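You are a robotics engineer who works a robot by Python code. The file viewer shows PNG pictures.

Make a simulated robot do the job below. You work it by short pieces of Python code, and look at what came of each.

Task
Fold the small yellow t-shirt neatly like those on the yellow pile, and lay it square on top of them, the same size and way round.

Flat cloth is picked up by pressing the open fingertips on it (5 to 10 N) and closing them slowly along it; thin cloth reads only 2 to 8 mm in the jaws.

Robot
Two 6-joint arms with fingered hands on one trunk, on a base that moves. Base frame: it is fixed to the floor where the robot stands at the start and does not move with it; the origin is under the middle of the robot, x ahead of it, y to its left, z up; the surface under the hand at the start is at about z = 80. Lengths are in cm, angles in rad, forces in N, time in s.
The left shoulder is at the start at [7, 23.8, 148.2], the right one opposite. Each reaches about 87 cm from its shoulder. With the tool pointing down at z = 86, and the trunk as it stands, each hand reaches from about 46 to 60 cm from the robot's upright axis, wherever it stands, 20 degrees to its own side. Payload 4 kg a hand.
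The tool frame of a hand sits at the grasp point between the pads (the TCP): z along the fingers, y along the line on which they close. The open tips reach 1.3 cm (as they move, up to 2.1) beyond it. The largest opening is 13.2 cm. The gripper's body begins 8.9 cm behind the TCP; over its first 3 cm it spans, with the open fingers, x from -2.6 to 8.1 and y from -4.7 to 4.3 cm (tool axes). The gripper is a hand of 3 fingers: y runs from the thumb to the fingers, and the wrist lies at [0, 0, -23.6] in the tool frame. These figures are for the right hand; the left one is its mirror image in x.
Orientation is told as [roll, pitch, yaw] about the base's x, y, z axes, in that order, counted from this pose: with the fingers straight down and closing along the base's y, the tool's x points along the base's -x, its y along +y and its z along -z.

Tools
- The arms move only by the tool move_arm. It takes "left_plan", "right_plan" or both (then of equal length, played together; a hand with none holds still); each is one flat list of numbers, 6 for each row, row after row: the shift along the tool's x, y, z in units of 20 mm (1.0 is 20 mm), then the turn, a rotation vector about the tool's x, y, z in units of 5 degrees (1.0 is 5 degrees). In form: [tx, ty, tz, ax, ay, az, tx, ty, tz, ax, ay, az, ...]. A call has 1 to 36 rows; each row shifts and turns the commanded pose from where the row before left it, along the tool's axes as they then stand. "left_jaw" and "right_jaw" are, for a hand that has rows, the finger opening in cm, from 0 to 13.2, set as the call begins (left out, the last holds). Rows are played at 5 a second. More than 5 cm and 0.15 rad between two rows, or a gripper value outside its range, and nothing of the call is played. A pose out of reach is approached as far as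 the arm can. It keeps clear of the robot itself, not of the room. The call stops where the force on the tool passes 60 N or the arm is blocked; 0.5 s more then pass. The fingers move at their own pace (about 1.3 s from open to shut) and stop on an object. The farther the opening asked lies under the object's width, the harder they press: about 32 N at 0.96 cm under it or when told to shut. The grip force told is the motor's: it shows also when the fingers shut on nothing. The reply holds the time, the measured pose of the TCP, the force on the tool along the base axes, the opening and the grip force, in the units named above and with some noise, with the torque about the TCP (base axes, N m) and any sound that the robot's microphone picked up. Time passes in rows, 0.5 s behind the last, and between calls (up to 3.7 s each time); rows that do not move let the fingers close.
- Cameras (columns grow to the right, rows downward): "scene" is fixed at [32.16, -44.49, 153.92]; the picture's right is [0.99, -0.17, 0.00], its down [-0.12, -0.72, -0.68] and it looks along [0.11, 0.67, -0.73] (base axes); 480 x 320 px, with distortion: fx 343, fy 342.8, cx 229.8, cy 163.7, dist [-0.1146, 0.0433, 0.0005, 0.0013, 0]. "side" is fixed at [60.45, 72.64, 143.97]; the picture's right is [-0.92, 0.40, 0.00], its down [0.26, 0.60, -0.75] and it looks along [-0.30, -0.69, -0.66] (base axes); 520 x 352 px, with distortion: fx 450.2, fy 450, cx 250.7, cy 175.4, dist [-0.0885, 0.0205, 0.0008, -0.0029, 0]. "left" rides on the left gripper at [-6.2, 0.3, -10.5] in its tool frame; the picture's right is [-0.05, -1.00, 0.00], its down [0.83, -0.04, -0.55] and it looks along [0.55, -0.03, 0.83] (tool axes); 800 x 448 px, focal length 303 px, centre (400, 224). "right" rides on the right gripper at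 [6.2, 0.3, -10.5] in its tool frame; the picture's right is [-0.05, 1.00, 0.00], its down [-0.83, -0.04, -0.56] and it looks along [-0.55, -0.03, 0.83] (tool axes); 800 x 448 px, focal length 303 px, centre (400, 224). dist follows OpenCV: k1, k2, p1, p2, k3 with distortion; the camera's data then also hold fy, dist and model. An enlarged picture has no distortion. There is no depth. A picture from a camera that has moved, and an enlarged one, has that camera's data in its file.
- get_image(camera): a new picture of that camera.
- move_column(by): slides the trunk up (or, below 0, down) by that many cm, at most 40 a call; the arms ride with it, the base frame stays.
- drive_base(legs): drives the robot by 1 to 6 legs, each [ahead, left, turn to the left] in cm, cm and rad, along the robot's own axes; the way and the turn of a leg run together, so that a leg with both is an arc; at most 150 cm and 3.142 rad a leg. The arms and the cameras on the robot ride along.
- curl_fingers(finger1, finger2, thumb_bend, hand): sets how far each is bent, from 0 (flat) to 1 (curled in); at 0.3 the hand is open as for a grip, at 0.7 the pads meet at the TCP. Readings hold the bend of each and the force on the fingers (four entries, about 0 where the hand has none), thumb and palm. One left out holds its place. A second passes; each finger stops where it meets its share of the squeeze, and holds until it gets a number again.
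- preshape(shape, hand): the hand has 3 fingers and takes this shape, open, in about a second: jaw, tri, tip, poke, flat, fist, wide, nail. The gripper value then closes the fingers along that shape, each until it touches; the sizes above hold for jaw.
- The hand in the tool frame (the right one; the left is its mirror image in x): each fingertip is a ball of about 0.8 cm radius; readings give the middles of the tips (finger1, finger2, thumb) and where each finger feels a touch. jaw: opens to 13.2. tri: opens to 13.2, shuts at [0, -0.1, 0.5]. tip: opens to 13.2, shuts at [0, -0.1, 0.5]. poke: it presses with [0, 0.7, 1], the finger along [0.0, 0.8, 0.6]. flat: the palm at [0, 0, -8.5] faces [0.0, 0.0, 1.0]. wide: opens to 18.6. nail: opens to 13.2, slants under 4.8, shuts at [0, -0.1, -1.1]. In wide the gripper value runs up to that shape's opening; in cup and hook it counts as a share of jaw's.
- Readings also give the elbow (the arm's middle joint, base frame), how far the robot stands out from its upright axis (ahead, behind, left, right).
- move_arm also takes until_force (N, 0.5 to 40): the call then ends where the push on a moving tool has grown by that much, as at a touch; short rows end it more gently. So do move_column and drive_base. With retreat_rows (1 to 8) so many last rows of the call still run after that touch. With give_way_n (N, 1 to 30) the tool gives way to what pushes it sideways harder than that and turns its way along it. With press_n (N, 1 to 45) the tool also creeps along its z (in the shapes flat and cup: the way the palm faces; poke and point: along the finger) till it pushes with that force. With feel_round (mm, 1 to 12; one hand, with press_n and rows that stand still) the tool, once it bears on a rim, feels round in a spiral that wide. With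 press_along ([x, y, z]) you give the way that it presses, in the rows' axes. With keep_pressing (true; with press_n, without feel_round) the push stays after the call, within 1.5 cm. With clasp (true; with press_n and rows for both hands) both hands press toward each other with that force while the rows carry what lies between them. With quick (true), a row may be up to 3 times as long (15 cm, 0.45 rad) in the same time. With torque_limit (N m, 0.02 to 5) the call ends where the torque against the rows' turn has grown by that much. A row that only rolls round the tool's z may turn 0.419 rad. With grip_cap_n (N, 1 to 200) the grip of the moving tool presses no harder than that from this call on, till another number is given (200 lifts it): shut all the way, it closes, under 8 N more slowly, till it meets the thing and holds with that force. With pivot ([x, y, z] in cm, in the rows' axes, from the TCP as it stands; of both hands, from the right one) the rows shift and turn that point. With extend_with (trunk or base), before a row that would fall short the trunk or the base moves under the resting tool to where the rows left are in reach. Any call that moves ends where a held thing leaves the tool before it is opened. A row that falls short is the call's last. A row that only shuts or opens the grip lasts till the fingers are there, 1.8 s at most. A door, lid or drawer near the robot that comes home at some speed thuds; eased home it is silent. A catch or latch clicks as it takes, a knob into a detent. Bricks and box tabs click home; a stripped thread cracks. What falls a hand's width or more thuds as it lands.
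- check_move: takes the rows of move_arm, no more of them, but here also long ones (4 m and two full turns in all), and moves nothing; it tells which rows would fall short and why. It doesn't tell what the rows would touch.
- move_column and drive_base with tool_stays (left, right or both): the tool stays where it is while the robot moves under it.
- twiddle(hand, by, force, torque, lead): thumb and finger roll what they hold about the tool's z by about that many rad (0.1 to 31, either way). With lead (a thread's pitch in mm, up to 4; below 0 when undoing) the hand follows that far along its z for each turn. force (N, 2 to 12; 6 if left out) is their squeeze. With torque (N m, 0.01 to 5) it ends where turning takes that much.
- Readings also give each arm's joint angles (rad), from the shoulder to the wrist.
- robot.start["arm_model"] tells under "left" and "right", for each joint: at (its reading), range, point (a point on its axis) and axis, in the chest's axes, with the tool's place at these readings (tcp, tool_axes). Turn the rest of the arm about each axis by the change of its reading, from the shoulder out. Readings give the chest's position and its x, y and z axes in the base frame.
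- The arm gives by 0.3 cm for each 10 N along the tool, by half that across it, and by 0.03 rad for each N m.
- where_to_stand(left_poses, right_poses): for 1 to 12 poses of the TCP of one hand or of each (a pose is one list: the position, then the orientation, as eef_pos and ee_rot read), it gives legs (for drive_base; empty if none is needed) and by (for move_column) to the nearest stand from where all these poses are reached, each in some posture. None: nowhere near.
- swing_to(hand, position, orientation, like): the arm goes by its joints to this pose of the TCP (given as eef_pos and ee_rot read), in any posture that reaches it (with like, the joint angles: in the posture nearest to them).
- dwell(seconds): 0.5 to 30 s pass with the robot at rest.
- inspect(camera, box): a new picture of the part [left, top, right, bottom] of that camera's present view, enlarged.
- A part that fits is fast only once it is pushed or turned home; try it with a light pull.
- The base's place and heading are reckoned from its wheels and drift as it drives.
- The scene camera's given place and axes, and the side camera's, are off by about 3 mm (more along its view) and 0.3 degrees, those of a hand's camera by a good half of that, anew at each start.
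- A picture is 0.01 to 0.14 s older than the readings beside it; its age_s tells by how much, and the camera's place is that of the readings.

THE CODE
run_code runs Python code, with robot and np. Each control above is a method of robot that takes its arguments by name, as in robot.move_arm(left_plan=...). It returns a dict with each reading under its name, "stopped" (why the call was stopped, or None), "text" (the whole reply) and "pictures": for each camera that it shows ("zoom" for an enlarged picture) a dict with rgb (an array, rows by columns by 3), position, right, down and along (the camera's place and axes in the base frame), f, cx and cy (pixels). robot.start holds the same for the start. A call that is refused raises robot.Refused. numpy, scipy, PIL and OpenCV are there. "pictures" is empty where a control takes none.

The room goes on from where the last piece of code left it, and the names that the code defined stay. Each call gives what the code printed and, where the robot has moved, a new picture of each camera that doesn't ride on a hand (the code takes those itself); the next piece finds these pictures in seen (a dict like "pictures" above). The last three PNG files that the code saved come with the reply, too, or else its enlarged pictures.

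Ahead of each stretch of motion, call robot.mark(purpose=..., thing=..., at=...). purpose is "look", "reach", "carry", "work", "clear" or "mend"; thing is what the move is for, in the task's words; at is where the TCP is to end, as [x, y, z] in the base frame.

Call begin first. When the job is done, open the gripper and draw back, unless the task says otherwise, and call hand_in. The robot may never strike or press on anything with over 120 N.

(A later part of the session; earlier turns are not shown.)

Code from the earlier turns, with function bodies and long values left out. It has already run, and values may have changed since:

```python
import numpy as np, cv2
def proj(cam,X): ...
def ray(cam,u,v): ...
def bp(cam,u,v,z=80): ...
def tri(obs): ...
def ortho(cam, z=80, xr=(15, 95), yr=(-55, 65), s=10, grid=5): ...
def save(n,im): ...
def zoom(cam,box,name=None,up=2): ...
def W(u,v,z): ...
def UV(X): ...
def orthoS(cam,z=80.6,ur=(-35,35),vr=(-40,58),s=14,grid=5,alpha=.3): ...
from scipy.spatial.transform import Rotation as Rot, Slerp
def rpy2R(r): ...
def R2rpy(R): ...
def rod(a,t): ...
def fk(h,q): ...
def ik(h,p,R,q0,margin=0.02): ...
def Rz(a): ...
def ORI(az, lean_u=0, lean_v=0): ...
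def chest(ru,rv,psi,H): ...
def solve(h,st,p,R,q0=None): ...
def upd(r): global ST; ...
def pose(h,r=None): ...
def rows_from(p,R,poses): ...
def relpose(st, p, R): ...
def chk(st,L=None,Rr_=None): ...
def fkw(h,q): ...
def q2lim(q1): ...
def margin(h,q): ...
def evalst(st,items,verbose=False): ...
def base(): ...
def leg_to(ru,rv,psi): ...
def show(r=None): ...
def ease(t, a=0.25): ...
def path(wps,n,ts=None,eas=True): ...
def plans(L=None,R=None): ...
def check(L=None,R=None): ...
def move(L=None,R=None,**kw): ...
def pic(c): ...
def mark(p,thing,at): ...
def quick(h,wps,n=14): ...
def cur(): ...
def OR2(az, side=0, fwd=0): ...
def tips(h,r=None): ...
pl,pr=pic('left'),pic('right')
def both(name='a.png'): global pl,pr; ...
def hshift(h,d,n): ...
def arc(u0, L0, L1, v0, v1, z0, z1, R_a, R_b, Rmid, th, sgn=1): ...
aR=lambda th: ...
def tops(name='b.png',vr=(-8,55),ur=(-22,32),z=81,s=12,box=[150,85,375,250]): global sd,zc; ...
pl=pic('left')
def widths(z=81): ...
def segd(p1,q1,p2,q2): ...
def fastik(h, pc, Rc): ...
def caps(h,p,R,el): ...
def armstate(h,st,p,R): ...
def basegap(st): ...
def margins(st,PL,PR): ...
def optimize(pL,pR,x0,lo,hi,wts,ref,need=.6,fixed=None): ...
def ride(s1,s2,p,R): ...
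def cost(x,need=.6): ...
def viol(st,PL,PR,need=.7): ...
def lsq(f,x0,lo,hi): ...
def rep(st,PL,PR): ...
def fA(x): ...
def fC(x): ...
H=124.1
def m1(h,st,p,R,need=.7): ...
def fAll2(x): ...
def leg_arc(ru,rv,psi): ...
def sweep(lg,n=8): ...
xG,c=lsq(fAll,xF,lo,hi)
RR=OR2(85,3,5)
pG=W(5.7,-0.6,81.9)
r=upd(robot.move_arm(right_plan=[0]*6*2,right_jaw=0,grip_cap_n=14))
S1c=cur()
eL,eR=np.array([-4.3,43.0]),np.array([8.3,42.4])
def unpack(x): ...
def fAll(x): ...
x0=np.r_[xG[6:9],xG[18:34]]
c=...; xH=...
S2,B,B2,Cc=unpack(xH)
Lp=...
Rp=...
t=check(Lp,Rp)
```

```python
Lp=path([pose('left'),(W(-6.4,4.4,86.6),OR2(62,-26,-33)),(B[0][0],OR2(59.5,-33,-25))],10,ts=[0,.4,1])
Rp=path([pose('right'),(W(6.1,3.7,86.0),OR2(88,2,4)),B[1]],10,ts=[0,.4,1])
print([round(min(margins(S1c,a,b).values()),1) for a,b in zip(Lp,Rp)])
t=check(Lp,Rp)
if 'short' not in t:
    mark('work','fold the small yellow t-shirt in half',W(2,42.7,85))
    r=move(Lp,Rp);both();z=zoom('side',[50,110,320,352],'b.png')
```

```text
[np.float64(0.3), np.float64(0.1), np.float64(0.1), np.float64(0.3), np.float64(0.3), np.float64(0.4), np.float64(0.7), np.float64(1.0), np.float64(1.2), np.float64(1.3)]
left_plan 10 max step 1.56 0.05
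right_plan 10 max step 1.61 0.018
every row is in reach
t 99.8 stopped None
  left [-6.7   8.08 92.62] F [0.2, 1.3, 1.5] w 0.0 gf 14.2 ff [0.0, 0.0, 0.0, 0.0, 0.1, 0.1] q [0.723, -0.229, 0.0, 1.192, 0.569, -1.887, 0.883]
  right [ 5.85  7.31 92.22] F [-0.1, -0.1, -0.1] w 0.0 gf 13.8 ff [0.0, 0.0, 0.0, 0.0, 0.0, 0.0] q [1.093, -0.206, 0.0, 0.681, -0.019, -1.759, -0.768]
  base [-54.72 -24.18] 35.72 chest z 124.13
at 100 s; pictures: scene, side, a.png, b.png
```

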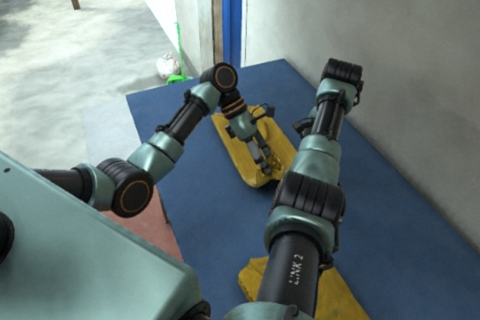

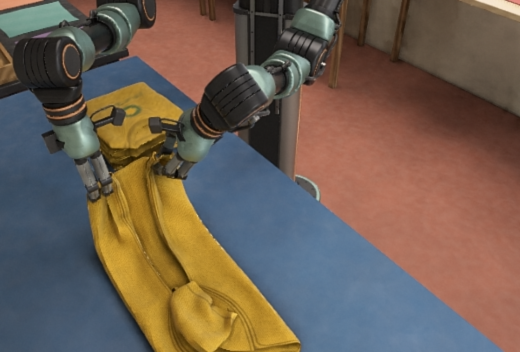

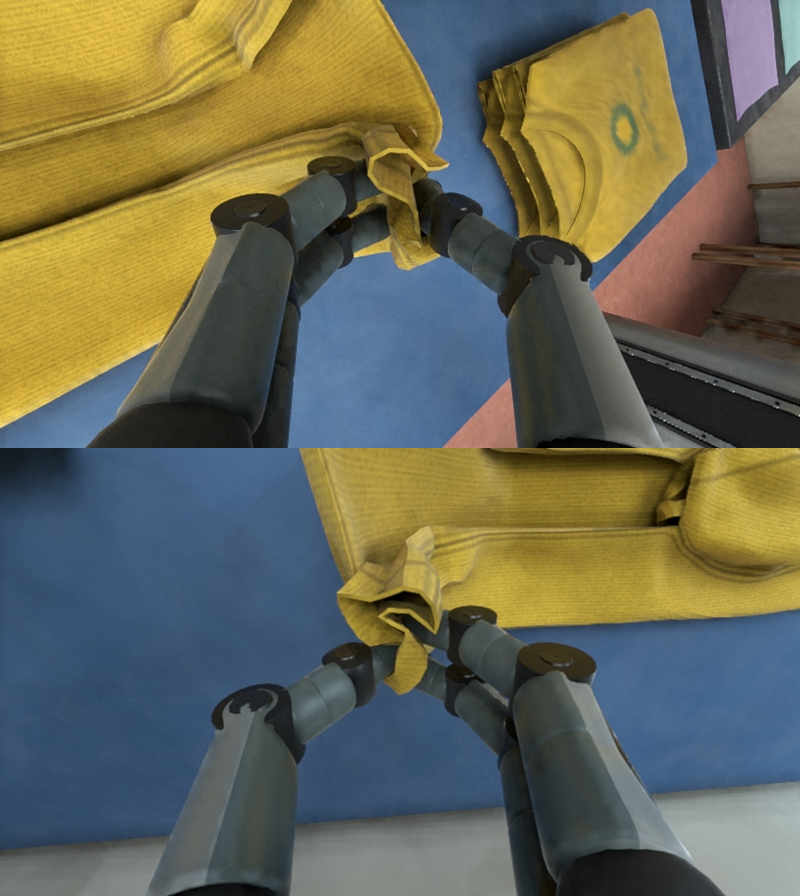

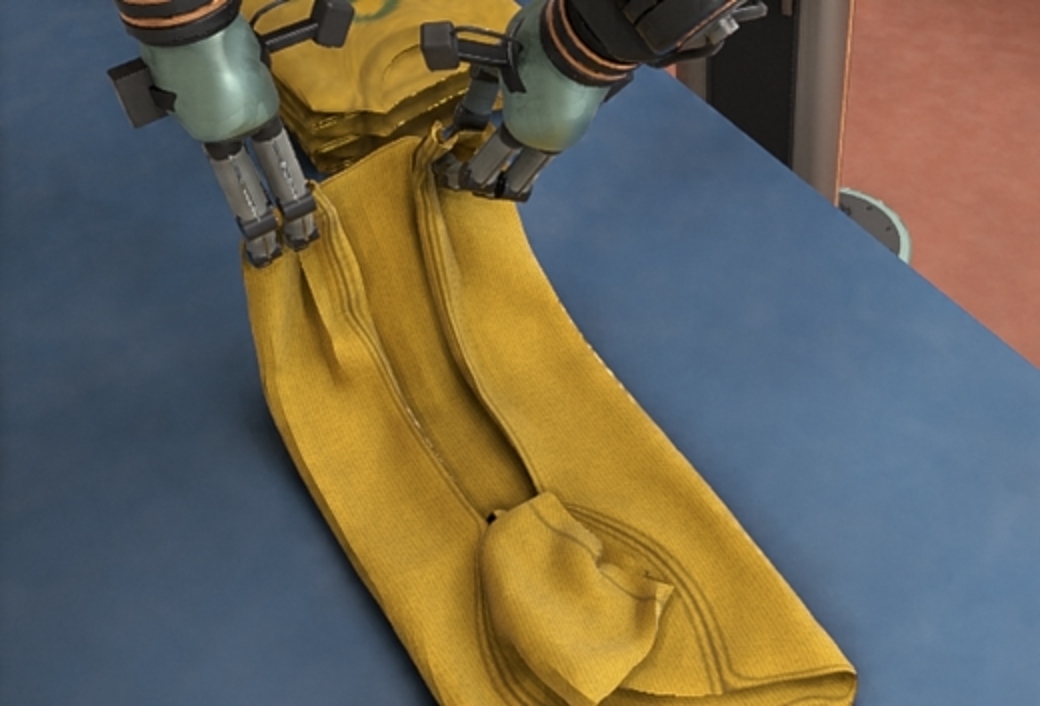

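```python
c_=cur();lg=leg_arc(c_[0]+2.3,c_[1]+27.0,c_[2]);print(lg)
r=upd(robot.drive_base(legs=[lg]));show()
both();tops(ur=(-16,16),s=13,vr=(5,58));z=zoom('side',[100,200,330,352],'c.png')
```

```text
[17.629538265789773, 20.578857610058297, 0.0]
t 102.3 stopped None
  left [-4.41 35.41 92.59] F [0.1, 1.2, 1.7] w 0.0 gf 13.6 ff [0.0, 0.1, 0.1, 0.0, 0.1, 0.1] q [0.721, -0.229, 0.0, 1.194, 0.569, -1.887, 0.883]
  right [ 8.16 34.66 92.22] F [-0.1, -0.8, 0.2] w 0.0 gf 14.1 ff [0.0, 0.1, 0.0, 0.0, 0.1, 0.0] q [1.087, -0.208, 0.0, 0.689, -0.019, -1.759, -0.777]
  base [-52.27   2.84] 35.89 chest z 124.13
at 102 s; pictures: scene, side, a.png, b.png, c.png
```

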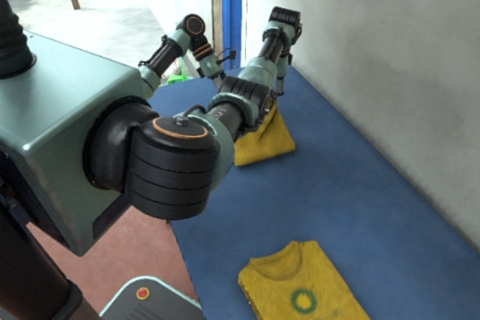

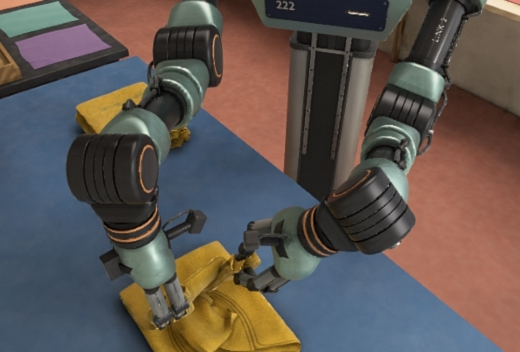

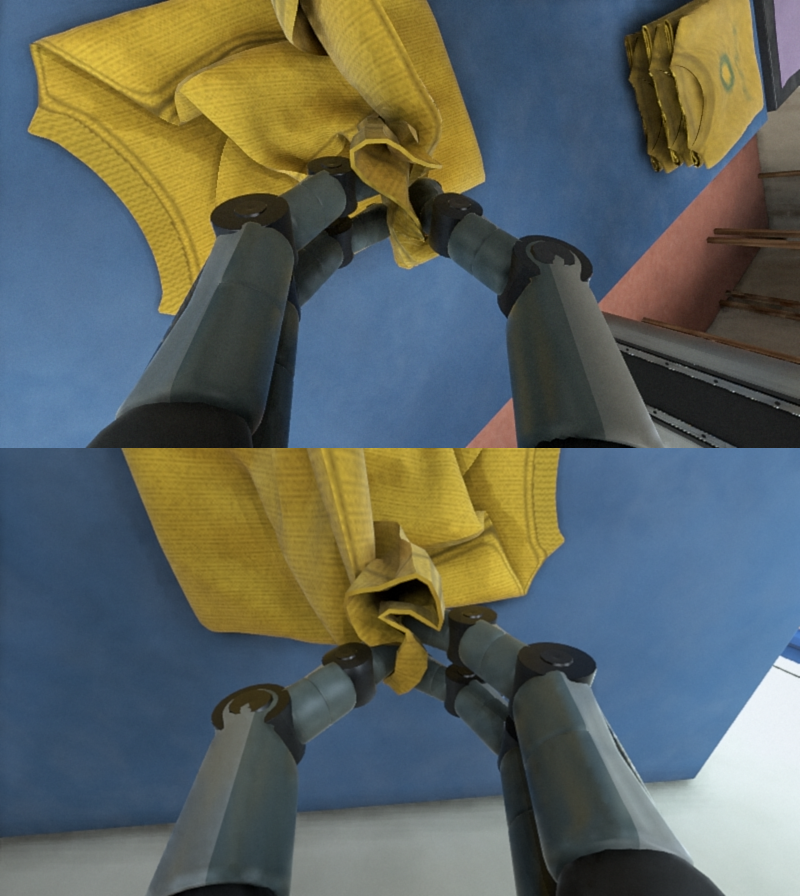

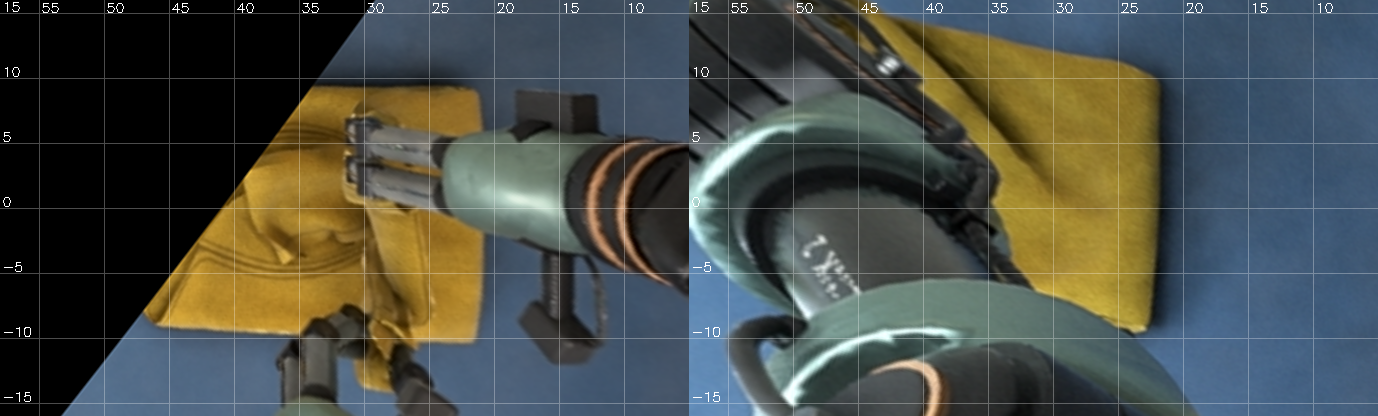

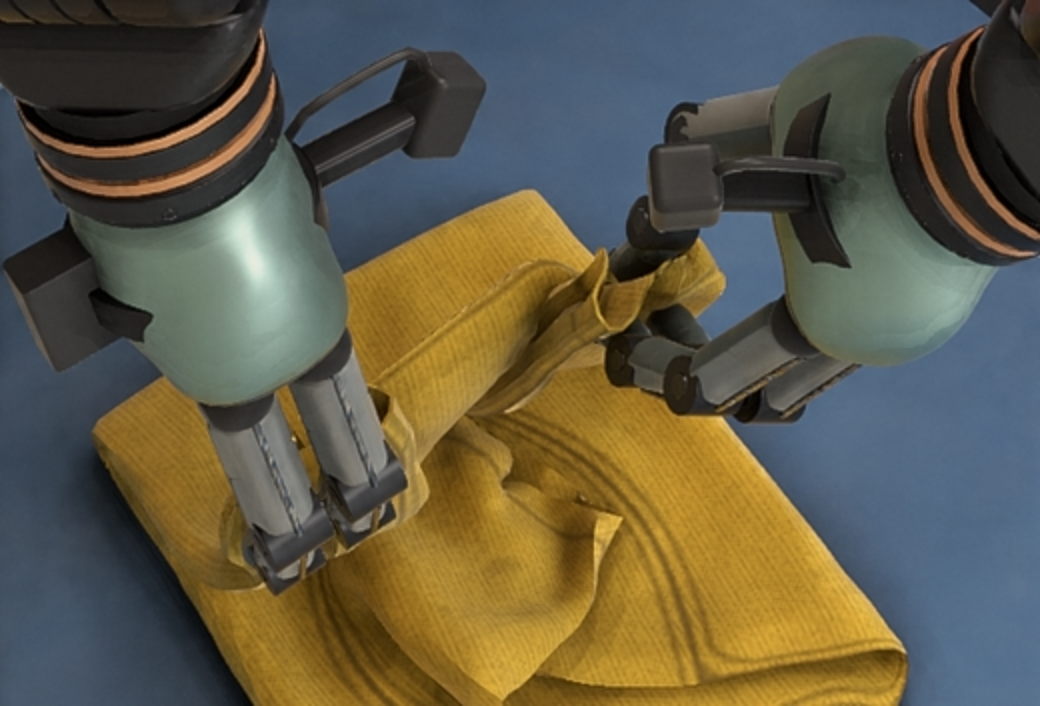

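```python
save('a.png',np.hstack([orthoS(pl,z=80.7,ur=(-14,16),vr=(17,52),s=22,grid=1,alpha=.13),orthoS(pr,z=80.7,ur=(-14,16),vr=(17,52),s=22,grid=1,alpha=.13)]))
print('far collar',UV(tri([(pl,27,131),(pr,565,540-448)])[0]),'far shoulder',UV(tri([(pl,30,45),(pr,526,595-448)])[0]))
z=zoom('left',[230,0,520,280],'b.png')
```

```text
far collar [ 5.99428452 46.97396946 81.41795157] far shoulder [ 9.57893272 44.75710858 81.63592994]
at 102 s; pictures: a.png, b.png
```

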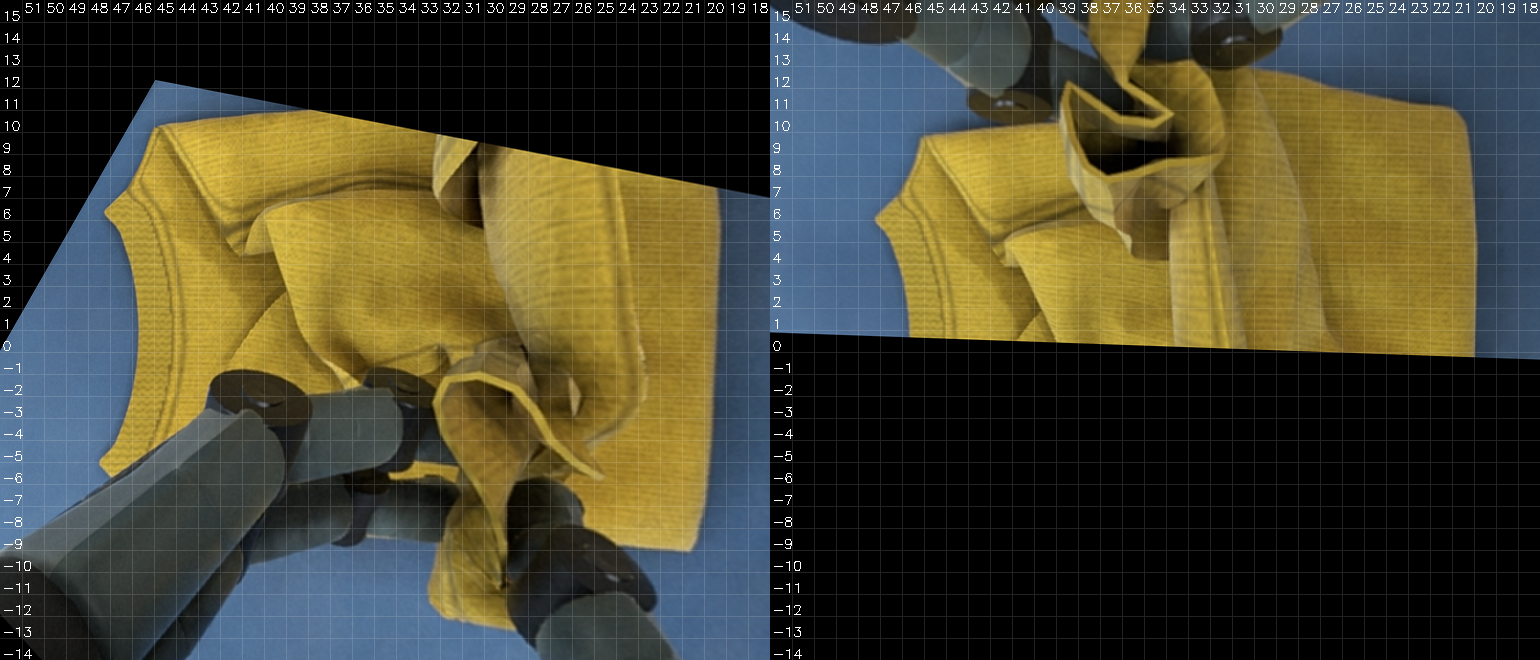

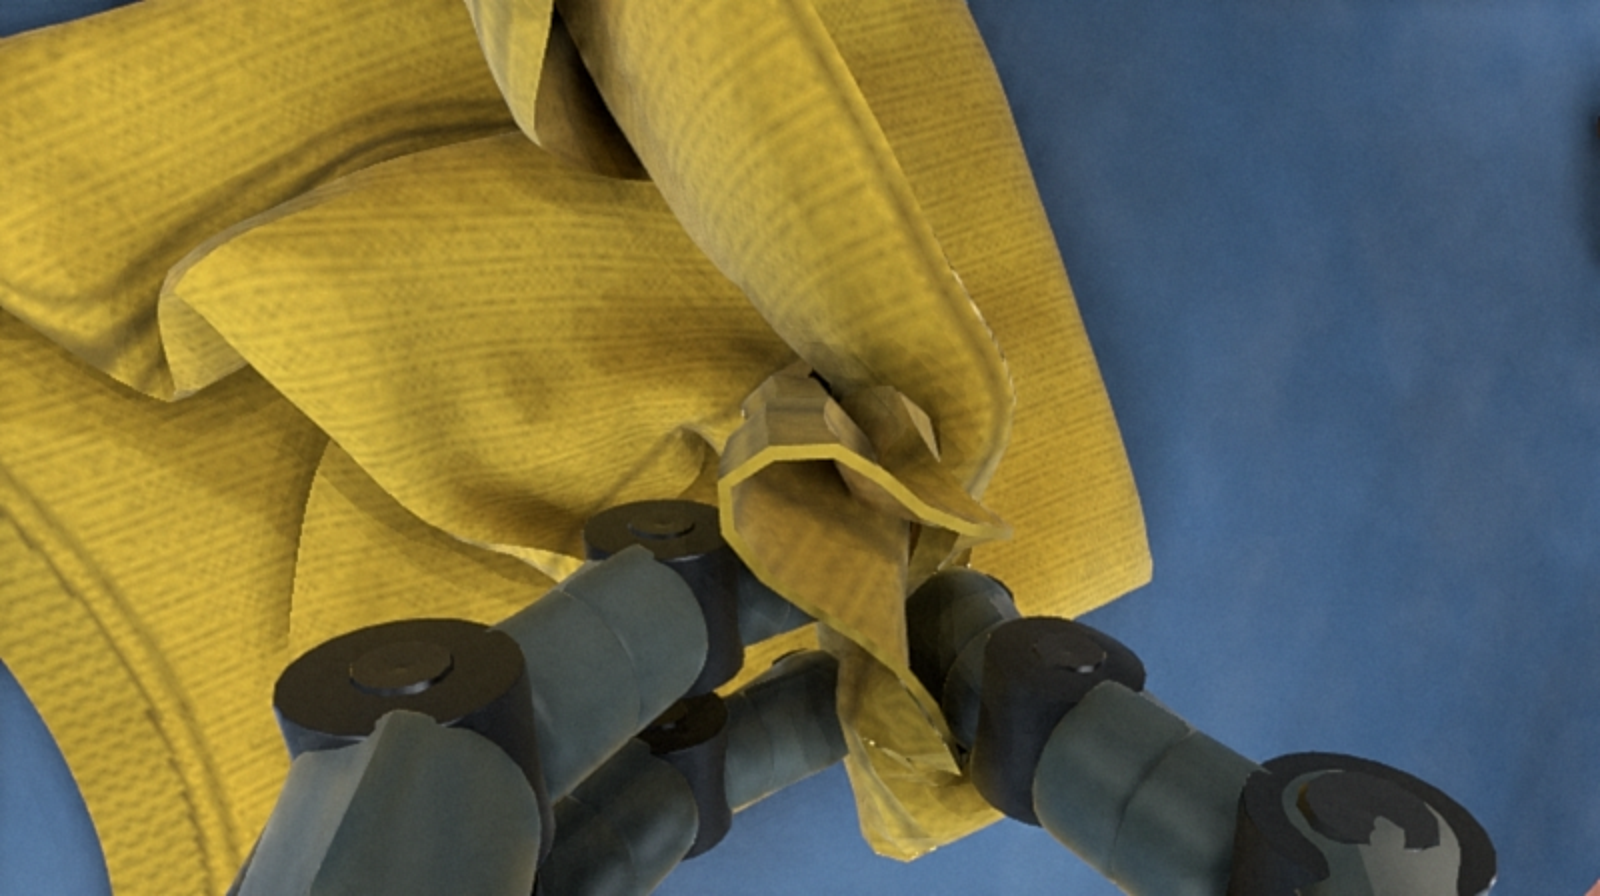

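```python
S2c=cur();eL,eR=np.array([-4.7,41.9]),np.array([7.9,41.1])
def fC(x,eL=eL,eR=eR,z=84.4):
    return np.r_[viol(S2c,(W(*eL,z),OR2(*x[:3])),(W(*eR,z),OR2(*x[3:6])),need=.9),viol(S2c,(W(eL[0],eL[1]+1.5,z),OR2(*x[:3])),(W(eR[0],eR[1]+1.5,z),OR2(*x[3:6])),need=.4),.06*(x[0]-88),.06*x[1],.1*(x[2]+15),.06*(x[3]-88),.06*x[4],.12*(x[5]+10)]
xC,c=lsq(fC,xH[13:19],[50,-45,-35]*2,[130,45,20]*2);print(np.round(xC,1),c)
CL,CR=(W(*eL,84.4),OR2(*xC[:3])),(W(*eR,84.4),OR2(*xC[3:]));rep(S2c,CL,CR)
Lp=path([pose('left'),CL],12);Rp=path([pose('right'),CR],12)
print([round(min(margins(S2c,a,b).values()),1) for a,b in zip(Lp,Rp)])
t=check(Lp,Rp)
```

```text
[ 86.2 -11.2 -15.5 109.9 -14.7  11.9] 9.895945743848912
    [-52.3   2.8  35.9 124.1] {'rq2': 0.9, 'gap': 0.9} [(array([ 0.77, -0.24,  0.97,  0.16, -1.72,  1.09]), array([-37.,  34., 104.])), (array([ 0.94, -0.29,  0.65, -0.11, -1.29, -1.05]), array([-17.,  10., 108.]))]
[np.float64(1.6), np.float64(1.6), np.float64(1.7), np.float64(1.7), np.float64(1.7), np.float64(1.6), np.float64(1.5), np.float64(1.5), np.float64(1.2), np.float64(1.0), np.float64(0.9), np.float64(0.9)]
left_plan 12 max step 1.11 0.055
right_plan 12 max step 1.07 0.046
every row is in reach
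at 102 s; pictures: scene, side
```

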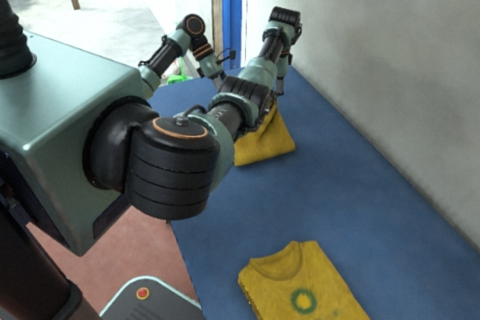

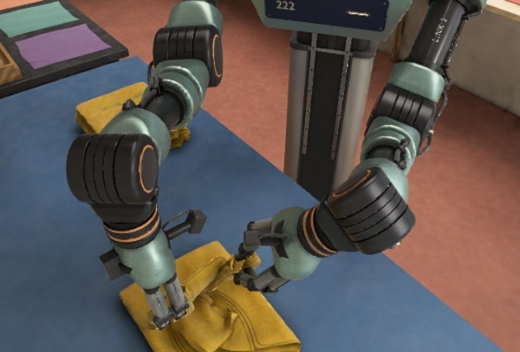

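```python
def fC(x,eL=eL,eR=eR,z=84.4):
    return np.r_[viol(S2c,(W(*eL,z),OR2(*x[:3])),(W(*eR,z),OR2(*x[3:6])),need=.7),viol(S2c,(W(eL[0],eL[1]+1.5,z),OR2(*x[:3])),(W(eR[0],eR[1]+1.5,z),OR2(*x[3:6])),need=.2),.1*(x[0]-88),.07*x[1],.06*(x[2]+20),.16*(x[3]-88),.06*x[4],.1*(x[5]+10)]
xC,c=lsq(fC,xC,[50,-45,-35]*2,[130,45,20]*2);print(np.round(xC,1),c)
CL,CR=(W(*eL,84.4),OR2(*xC[:3])),(W(*eR,84.4),OR2(*xC[3:]));rep(S2c,CL,CR)
Lp=path([pose('left'),CL],12);Rp=path([pose('right'),CR],12)
print([round(min(margins(S2c,a,b).values()),1) for a,b in zip(Lp,Rp)])
t=check(Lp,Rp)
if 'short' not in t:
    r=move(Lp,Rp);both();tops(ur=(-16,16),s=16,vr=(12,56));z=zoom('side',[100,220,330,352],'c.png')
```

```text
[ 84.6 -15.7 -16.8  92.6 -11.   15. ] 8.63244667487898
    [-52.3   2.8  35.9 124.1] {'rq2': 0.7, 'gap': 0.7} [(array([ 0.72, -0.22,  1.04,  0.23, -1.7 ,  1.07]), array([-38.,  34., 103.])), (array([ 0.94, -0.29,  0.64, -0.13, -1.29, -0.74]), array([-17.,  11., 109.]))]
[np.float64(1.6), np.float64(1.5), np.float64(1.5), np.float64(1.5), np.float64(1.5), np.float64(1.5), np.float64(1.6), np.float64(1.5), np.float64(1.2), np.float64(0.9), np.float64(0.7), np.float64(0.7)]
left_plan 12 max step 1.11 0.049
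right_plan 12 max step 1.07 0.031
every row is in reach
t 105.2 stopped None
  left [-4.72 41.94 84.33] F [0.4, 0.8, 0.9] w 0.0 gf 14.0 ff [0.0, 0.0, 0.0, 0.0, 0.1, 0.1] q [0.707, -0.223, 0.0, 1.075, 0.227, -1.709, 1.072]
  right [ 7.88 41.09 84.37] F [-0.1, -0.4, 0.4] w 0.0 gf 14.0 ff [0.1, 0.0, 0.0, 0.0, 0.0, 0.0] q [0.92, -0.29, 0.0, 0.696, -0.131, -1.318, -0.749]
  base [-52.27   2.84] 35.89 chest z 124.13
at 105 s; pictures: scene, side, a.png, b.png, c.png
```

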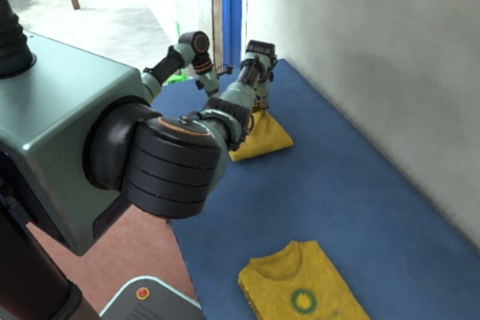

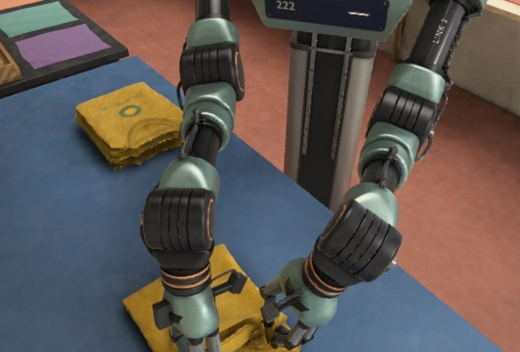

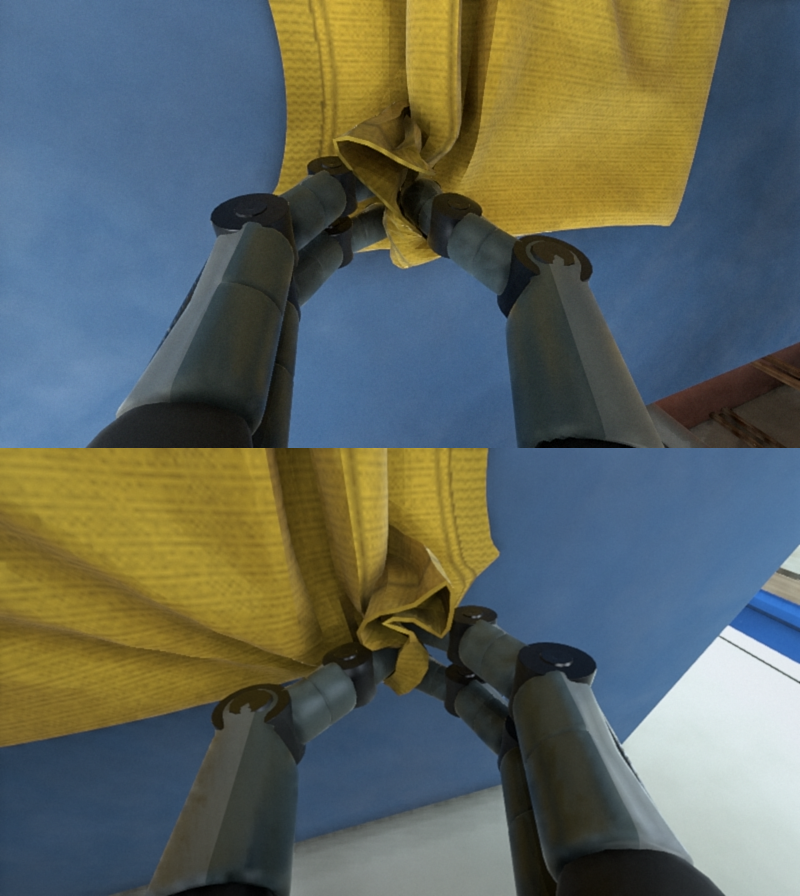

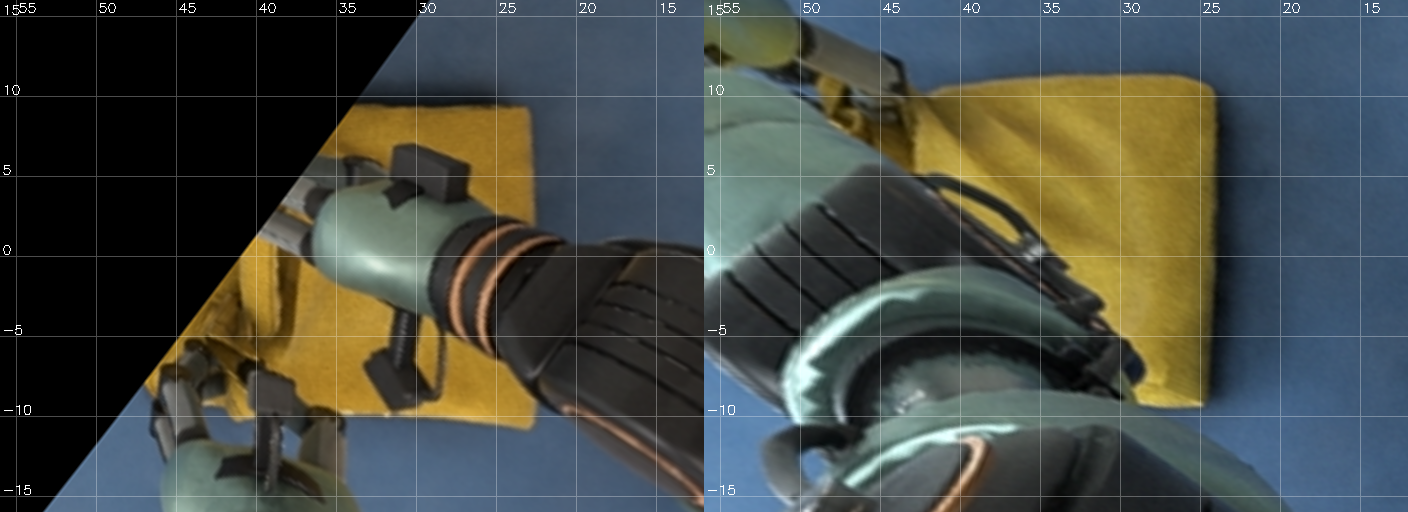

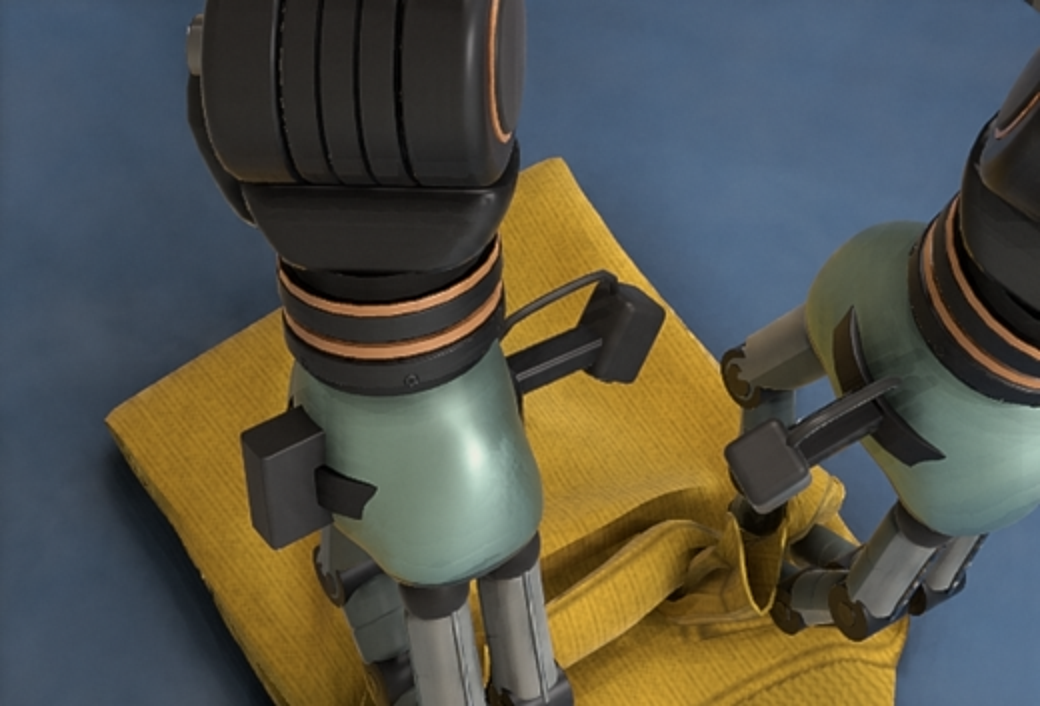

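```python
def thumbpose(t,R,w): return t-R@np.array([0,-(w/2+.85),.4]),R
def fit2(st,tL,tR,w,ref,wts=(.12,.07,.07,.14,.07,.07),need=.6):
    f=lambda x: np.r_[viol(st,thumbpose(tL,OR2(*x[:3]),w),thumbpose(tR,OR2(*x[3:]),w),need),np.array(wts)*(x-ref)]
    x,c=lsq(f,ref,[40,-50,-45]*2,[140,50,45]*2);return x,thumbpose(tL,OR2(*x[:3]),w),thumbpose(tR,OR2(*x[3:]),w)
tl,tr=tips('left')[2],tips('right')[2];print(tl,tr)
x1,L1,R1=fit2(S2c,W(tl[0],tl[1]+1.1,tl[2]-.2),W(tr[0],tr[1]+1.1,tr[2]),0,xC);print(np.round(x1,1));rep(S2c,L1,R1)
x2,L2_,R2_=fit2(S2c,W(tl[0],tl[1]+1.0,tl[2]-.1),W(tr[0],tr[1]+1.0,tr[2]+.1),4.5,x1+np.array([0,0,8,0,0,0]));print(np.round(x2,1));rep(S2c,L2_,R2_)
Lp=path([pose('left'),L1],4);Rp=path([pose('right'),R1],4)
t=check(Lp+path([L1,L2_],4,eas=False),Rp+path([R1,R2_],4,eas=False))
if 'short' not in t:
    r=move(Lp,Rp)
    mark('clear','hem of the small yellow t-shirt',L2_[0])
    r=move(path([pose('left'),L2_],4,eas=False),path([pose('right'),R2_],4,eas=False),left_jaw=4.5,right_jaw=4.5)
    print(tips('left'),tips('right'))
    both();tops(ur=(-16,16),s=16,vr=(12,56));z=zoom('side',[100,220,330,352],'c.png')
```

```text
[-4.67 40.92 84.16] [ 8.05 40.45 83.75]
[ 84.6 -15.7 -16.8  92.6 -11.   15. ]
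    [-52.3   2.8  35.9 124.1] {'rq2': 1.0, 'rq4': 0.7, 'gap': 0.6} [(array([ 0.74, -0.2 ,  1.  ,  0.25, -1.68,  1.05]), array([-38.,  35., 103.])), (array([ 1.03, -0.3 ,  0.49, -0.12, -1.21, -0.71]), array([-16.,  11., 111.]))]
[ 84.7 -17.4 -10.2  93.  -11.   19.6]
    [-52.3   2.8  35.9 124.1] {'rq2': 0.9, 'rq4': 0.6, 'gap': 0.6} [(array([ 0.71, -0.2 ,  1.07,  0.16, -1.63,  1.02]), array([-39.,  34., 102.])), (array([ 1.04, -0.3 ,  0.48, -0.06, -1.15, -0.72]), array([-16.,  12., 111.]))]
left_plan 8 max step 0.53 0.03
right_plan 8 max step 0.54 0.02
every row is in reach
t 106.4 stopped None
  left [-4.6  42.95 84.18] F [0.0, 0.6, 1.1] w 0.0 gf 13.8 ff [0.0, 0.0, 0.0, 0.0, 0.0, 0.1] q [0.73, -0.202, 0.0, 1.035, 0.244, -1.693, 1.061]
  right [ 8.04 42.32 84.32] F [-0.1, -0.2, 0.2] w 0.0 gf 13.7 ff [0.1, 0.1, 0.0, 0.0, 0.0, 0.0] q [0.986, -0.298, 0.0, 0.571, -0.136, -1.25, -0.712]
  base [-52.27   2.84] 35.89 chest z 124.13
t 107.7 stopped None
  left [-4.61 45.03 83.9 ] F [0.5, 0.8, 1.2] w 4.54 gf 0.1 ff [0.1, 0.0, 0.1, 0.0, 0.0, 0.0] q [0.696, -0.209, 0.0, 1.098, 0.15, -1.648, 1.019]
  right [ 7.78 44.23 85.36] F [0.0, -0.2, 0.1] w 4.58 gf 0.1 ff [0.1, 0.0, 0.0, 0.0, 0.0, 0.0] q [0.977, -0.302, 0.0, 0.599, -0.08, -1.208, -0.733]
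  base [-52.27   2.84] 35.89 chest z 124.13
[[-3.05 47.8  83.23]
 [-5.33 47.95 82.61]
 [-4.79 41.85 84.18]] [[ 6.5  47.18 85.72]
 [ 8.88 47.24 86.17]
 [ 8.08 41.33 83.96]]
at 108 s; pictures: scene, side, a.png, b.png, c.png
```

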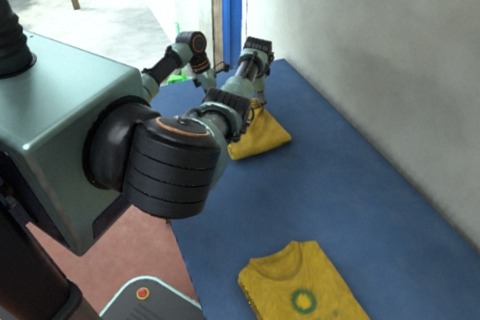

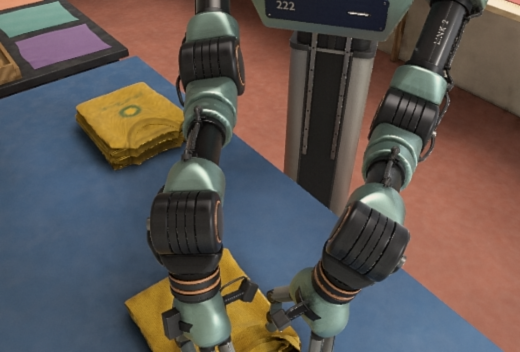

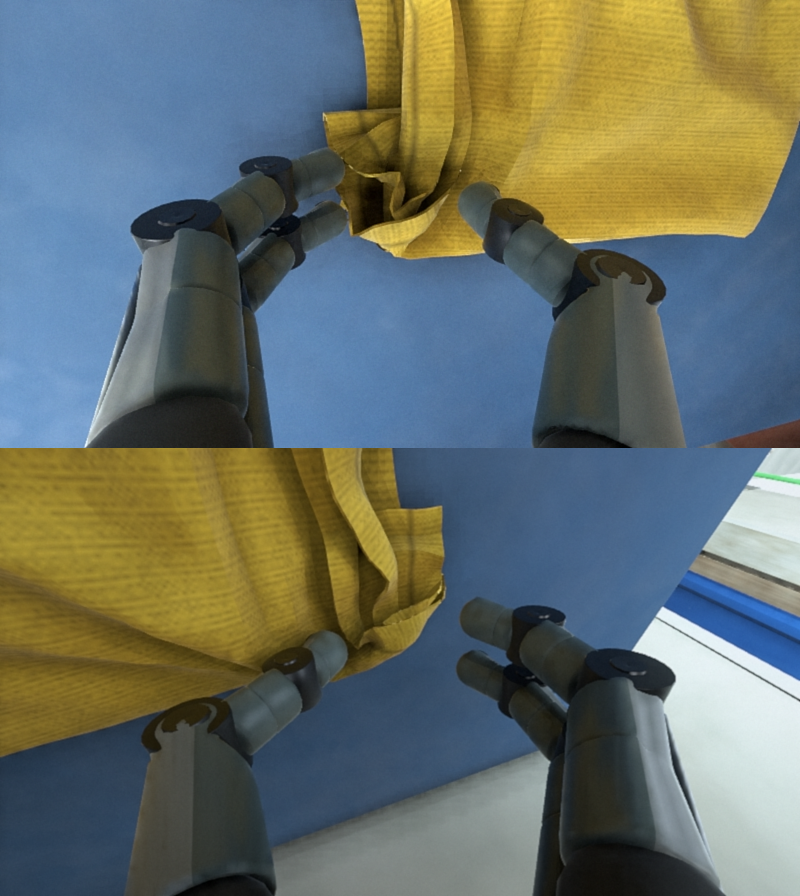

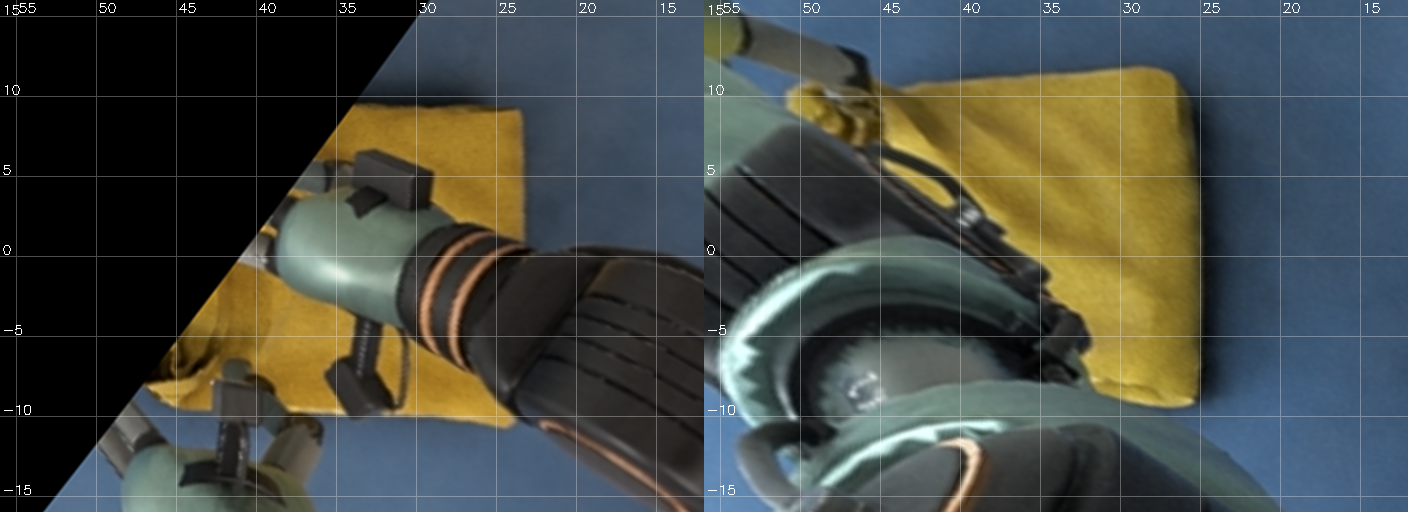

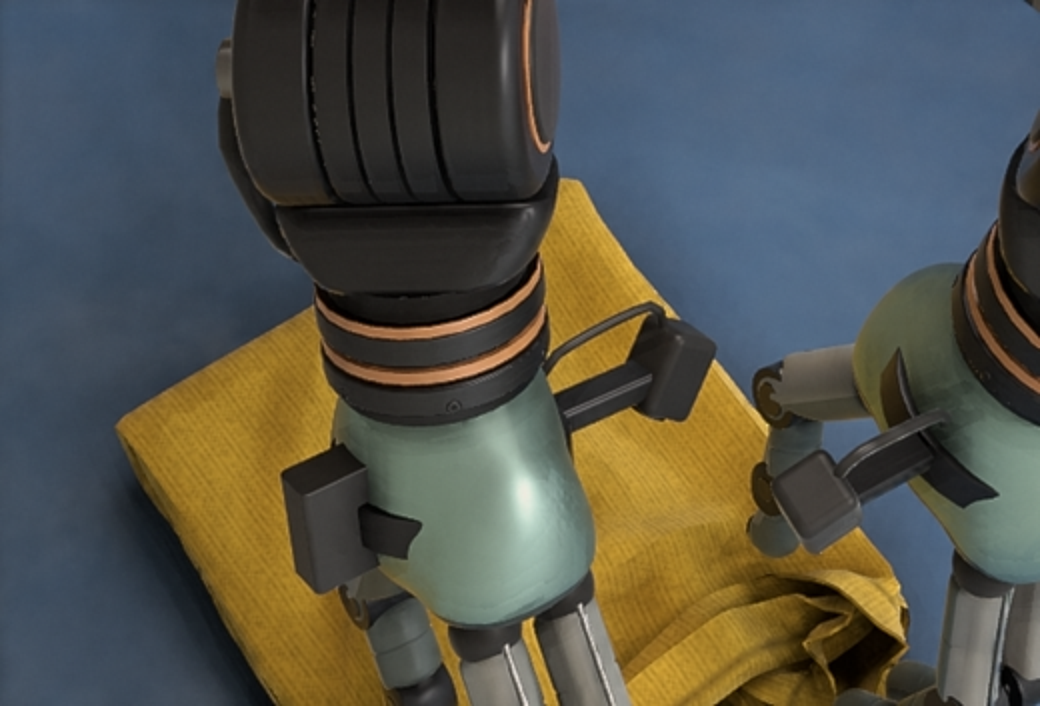

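```python
za=zoom('left',[300,0,560,280],'a.png');zb=zoom('right',[230,0,490,260],'b.png')
save('c.png',np.hstack([orthoS(pl,z=83,ur=(-14,16),vr=(20,52),s=22,grid=1,alpha=.13),orthoS(pr,z=83,ur=(-14,16),vr=(20,52),s=22,grid=1,alpha=.13)]))
```

```text
at 108 s; pictures: a.png, b.png, c.png
```

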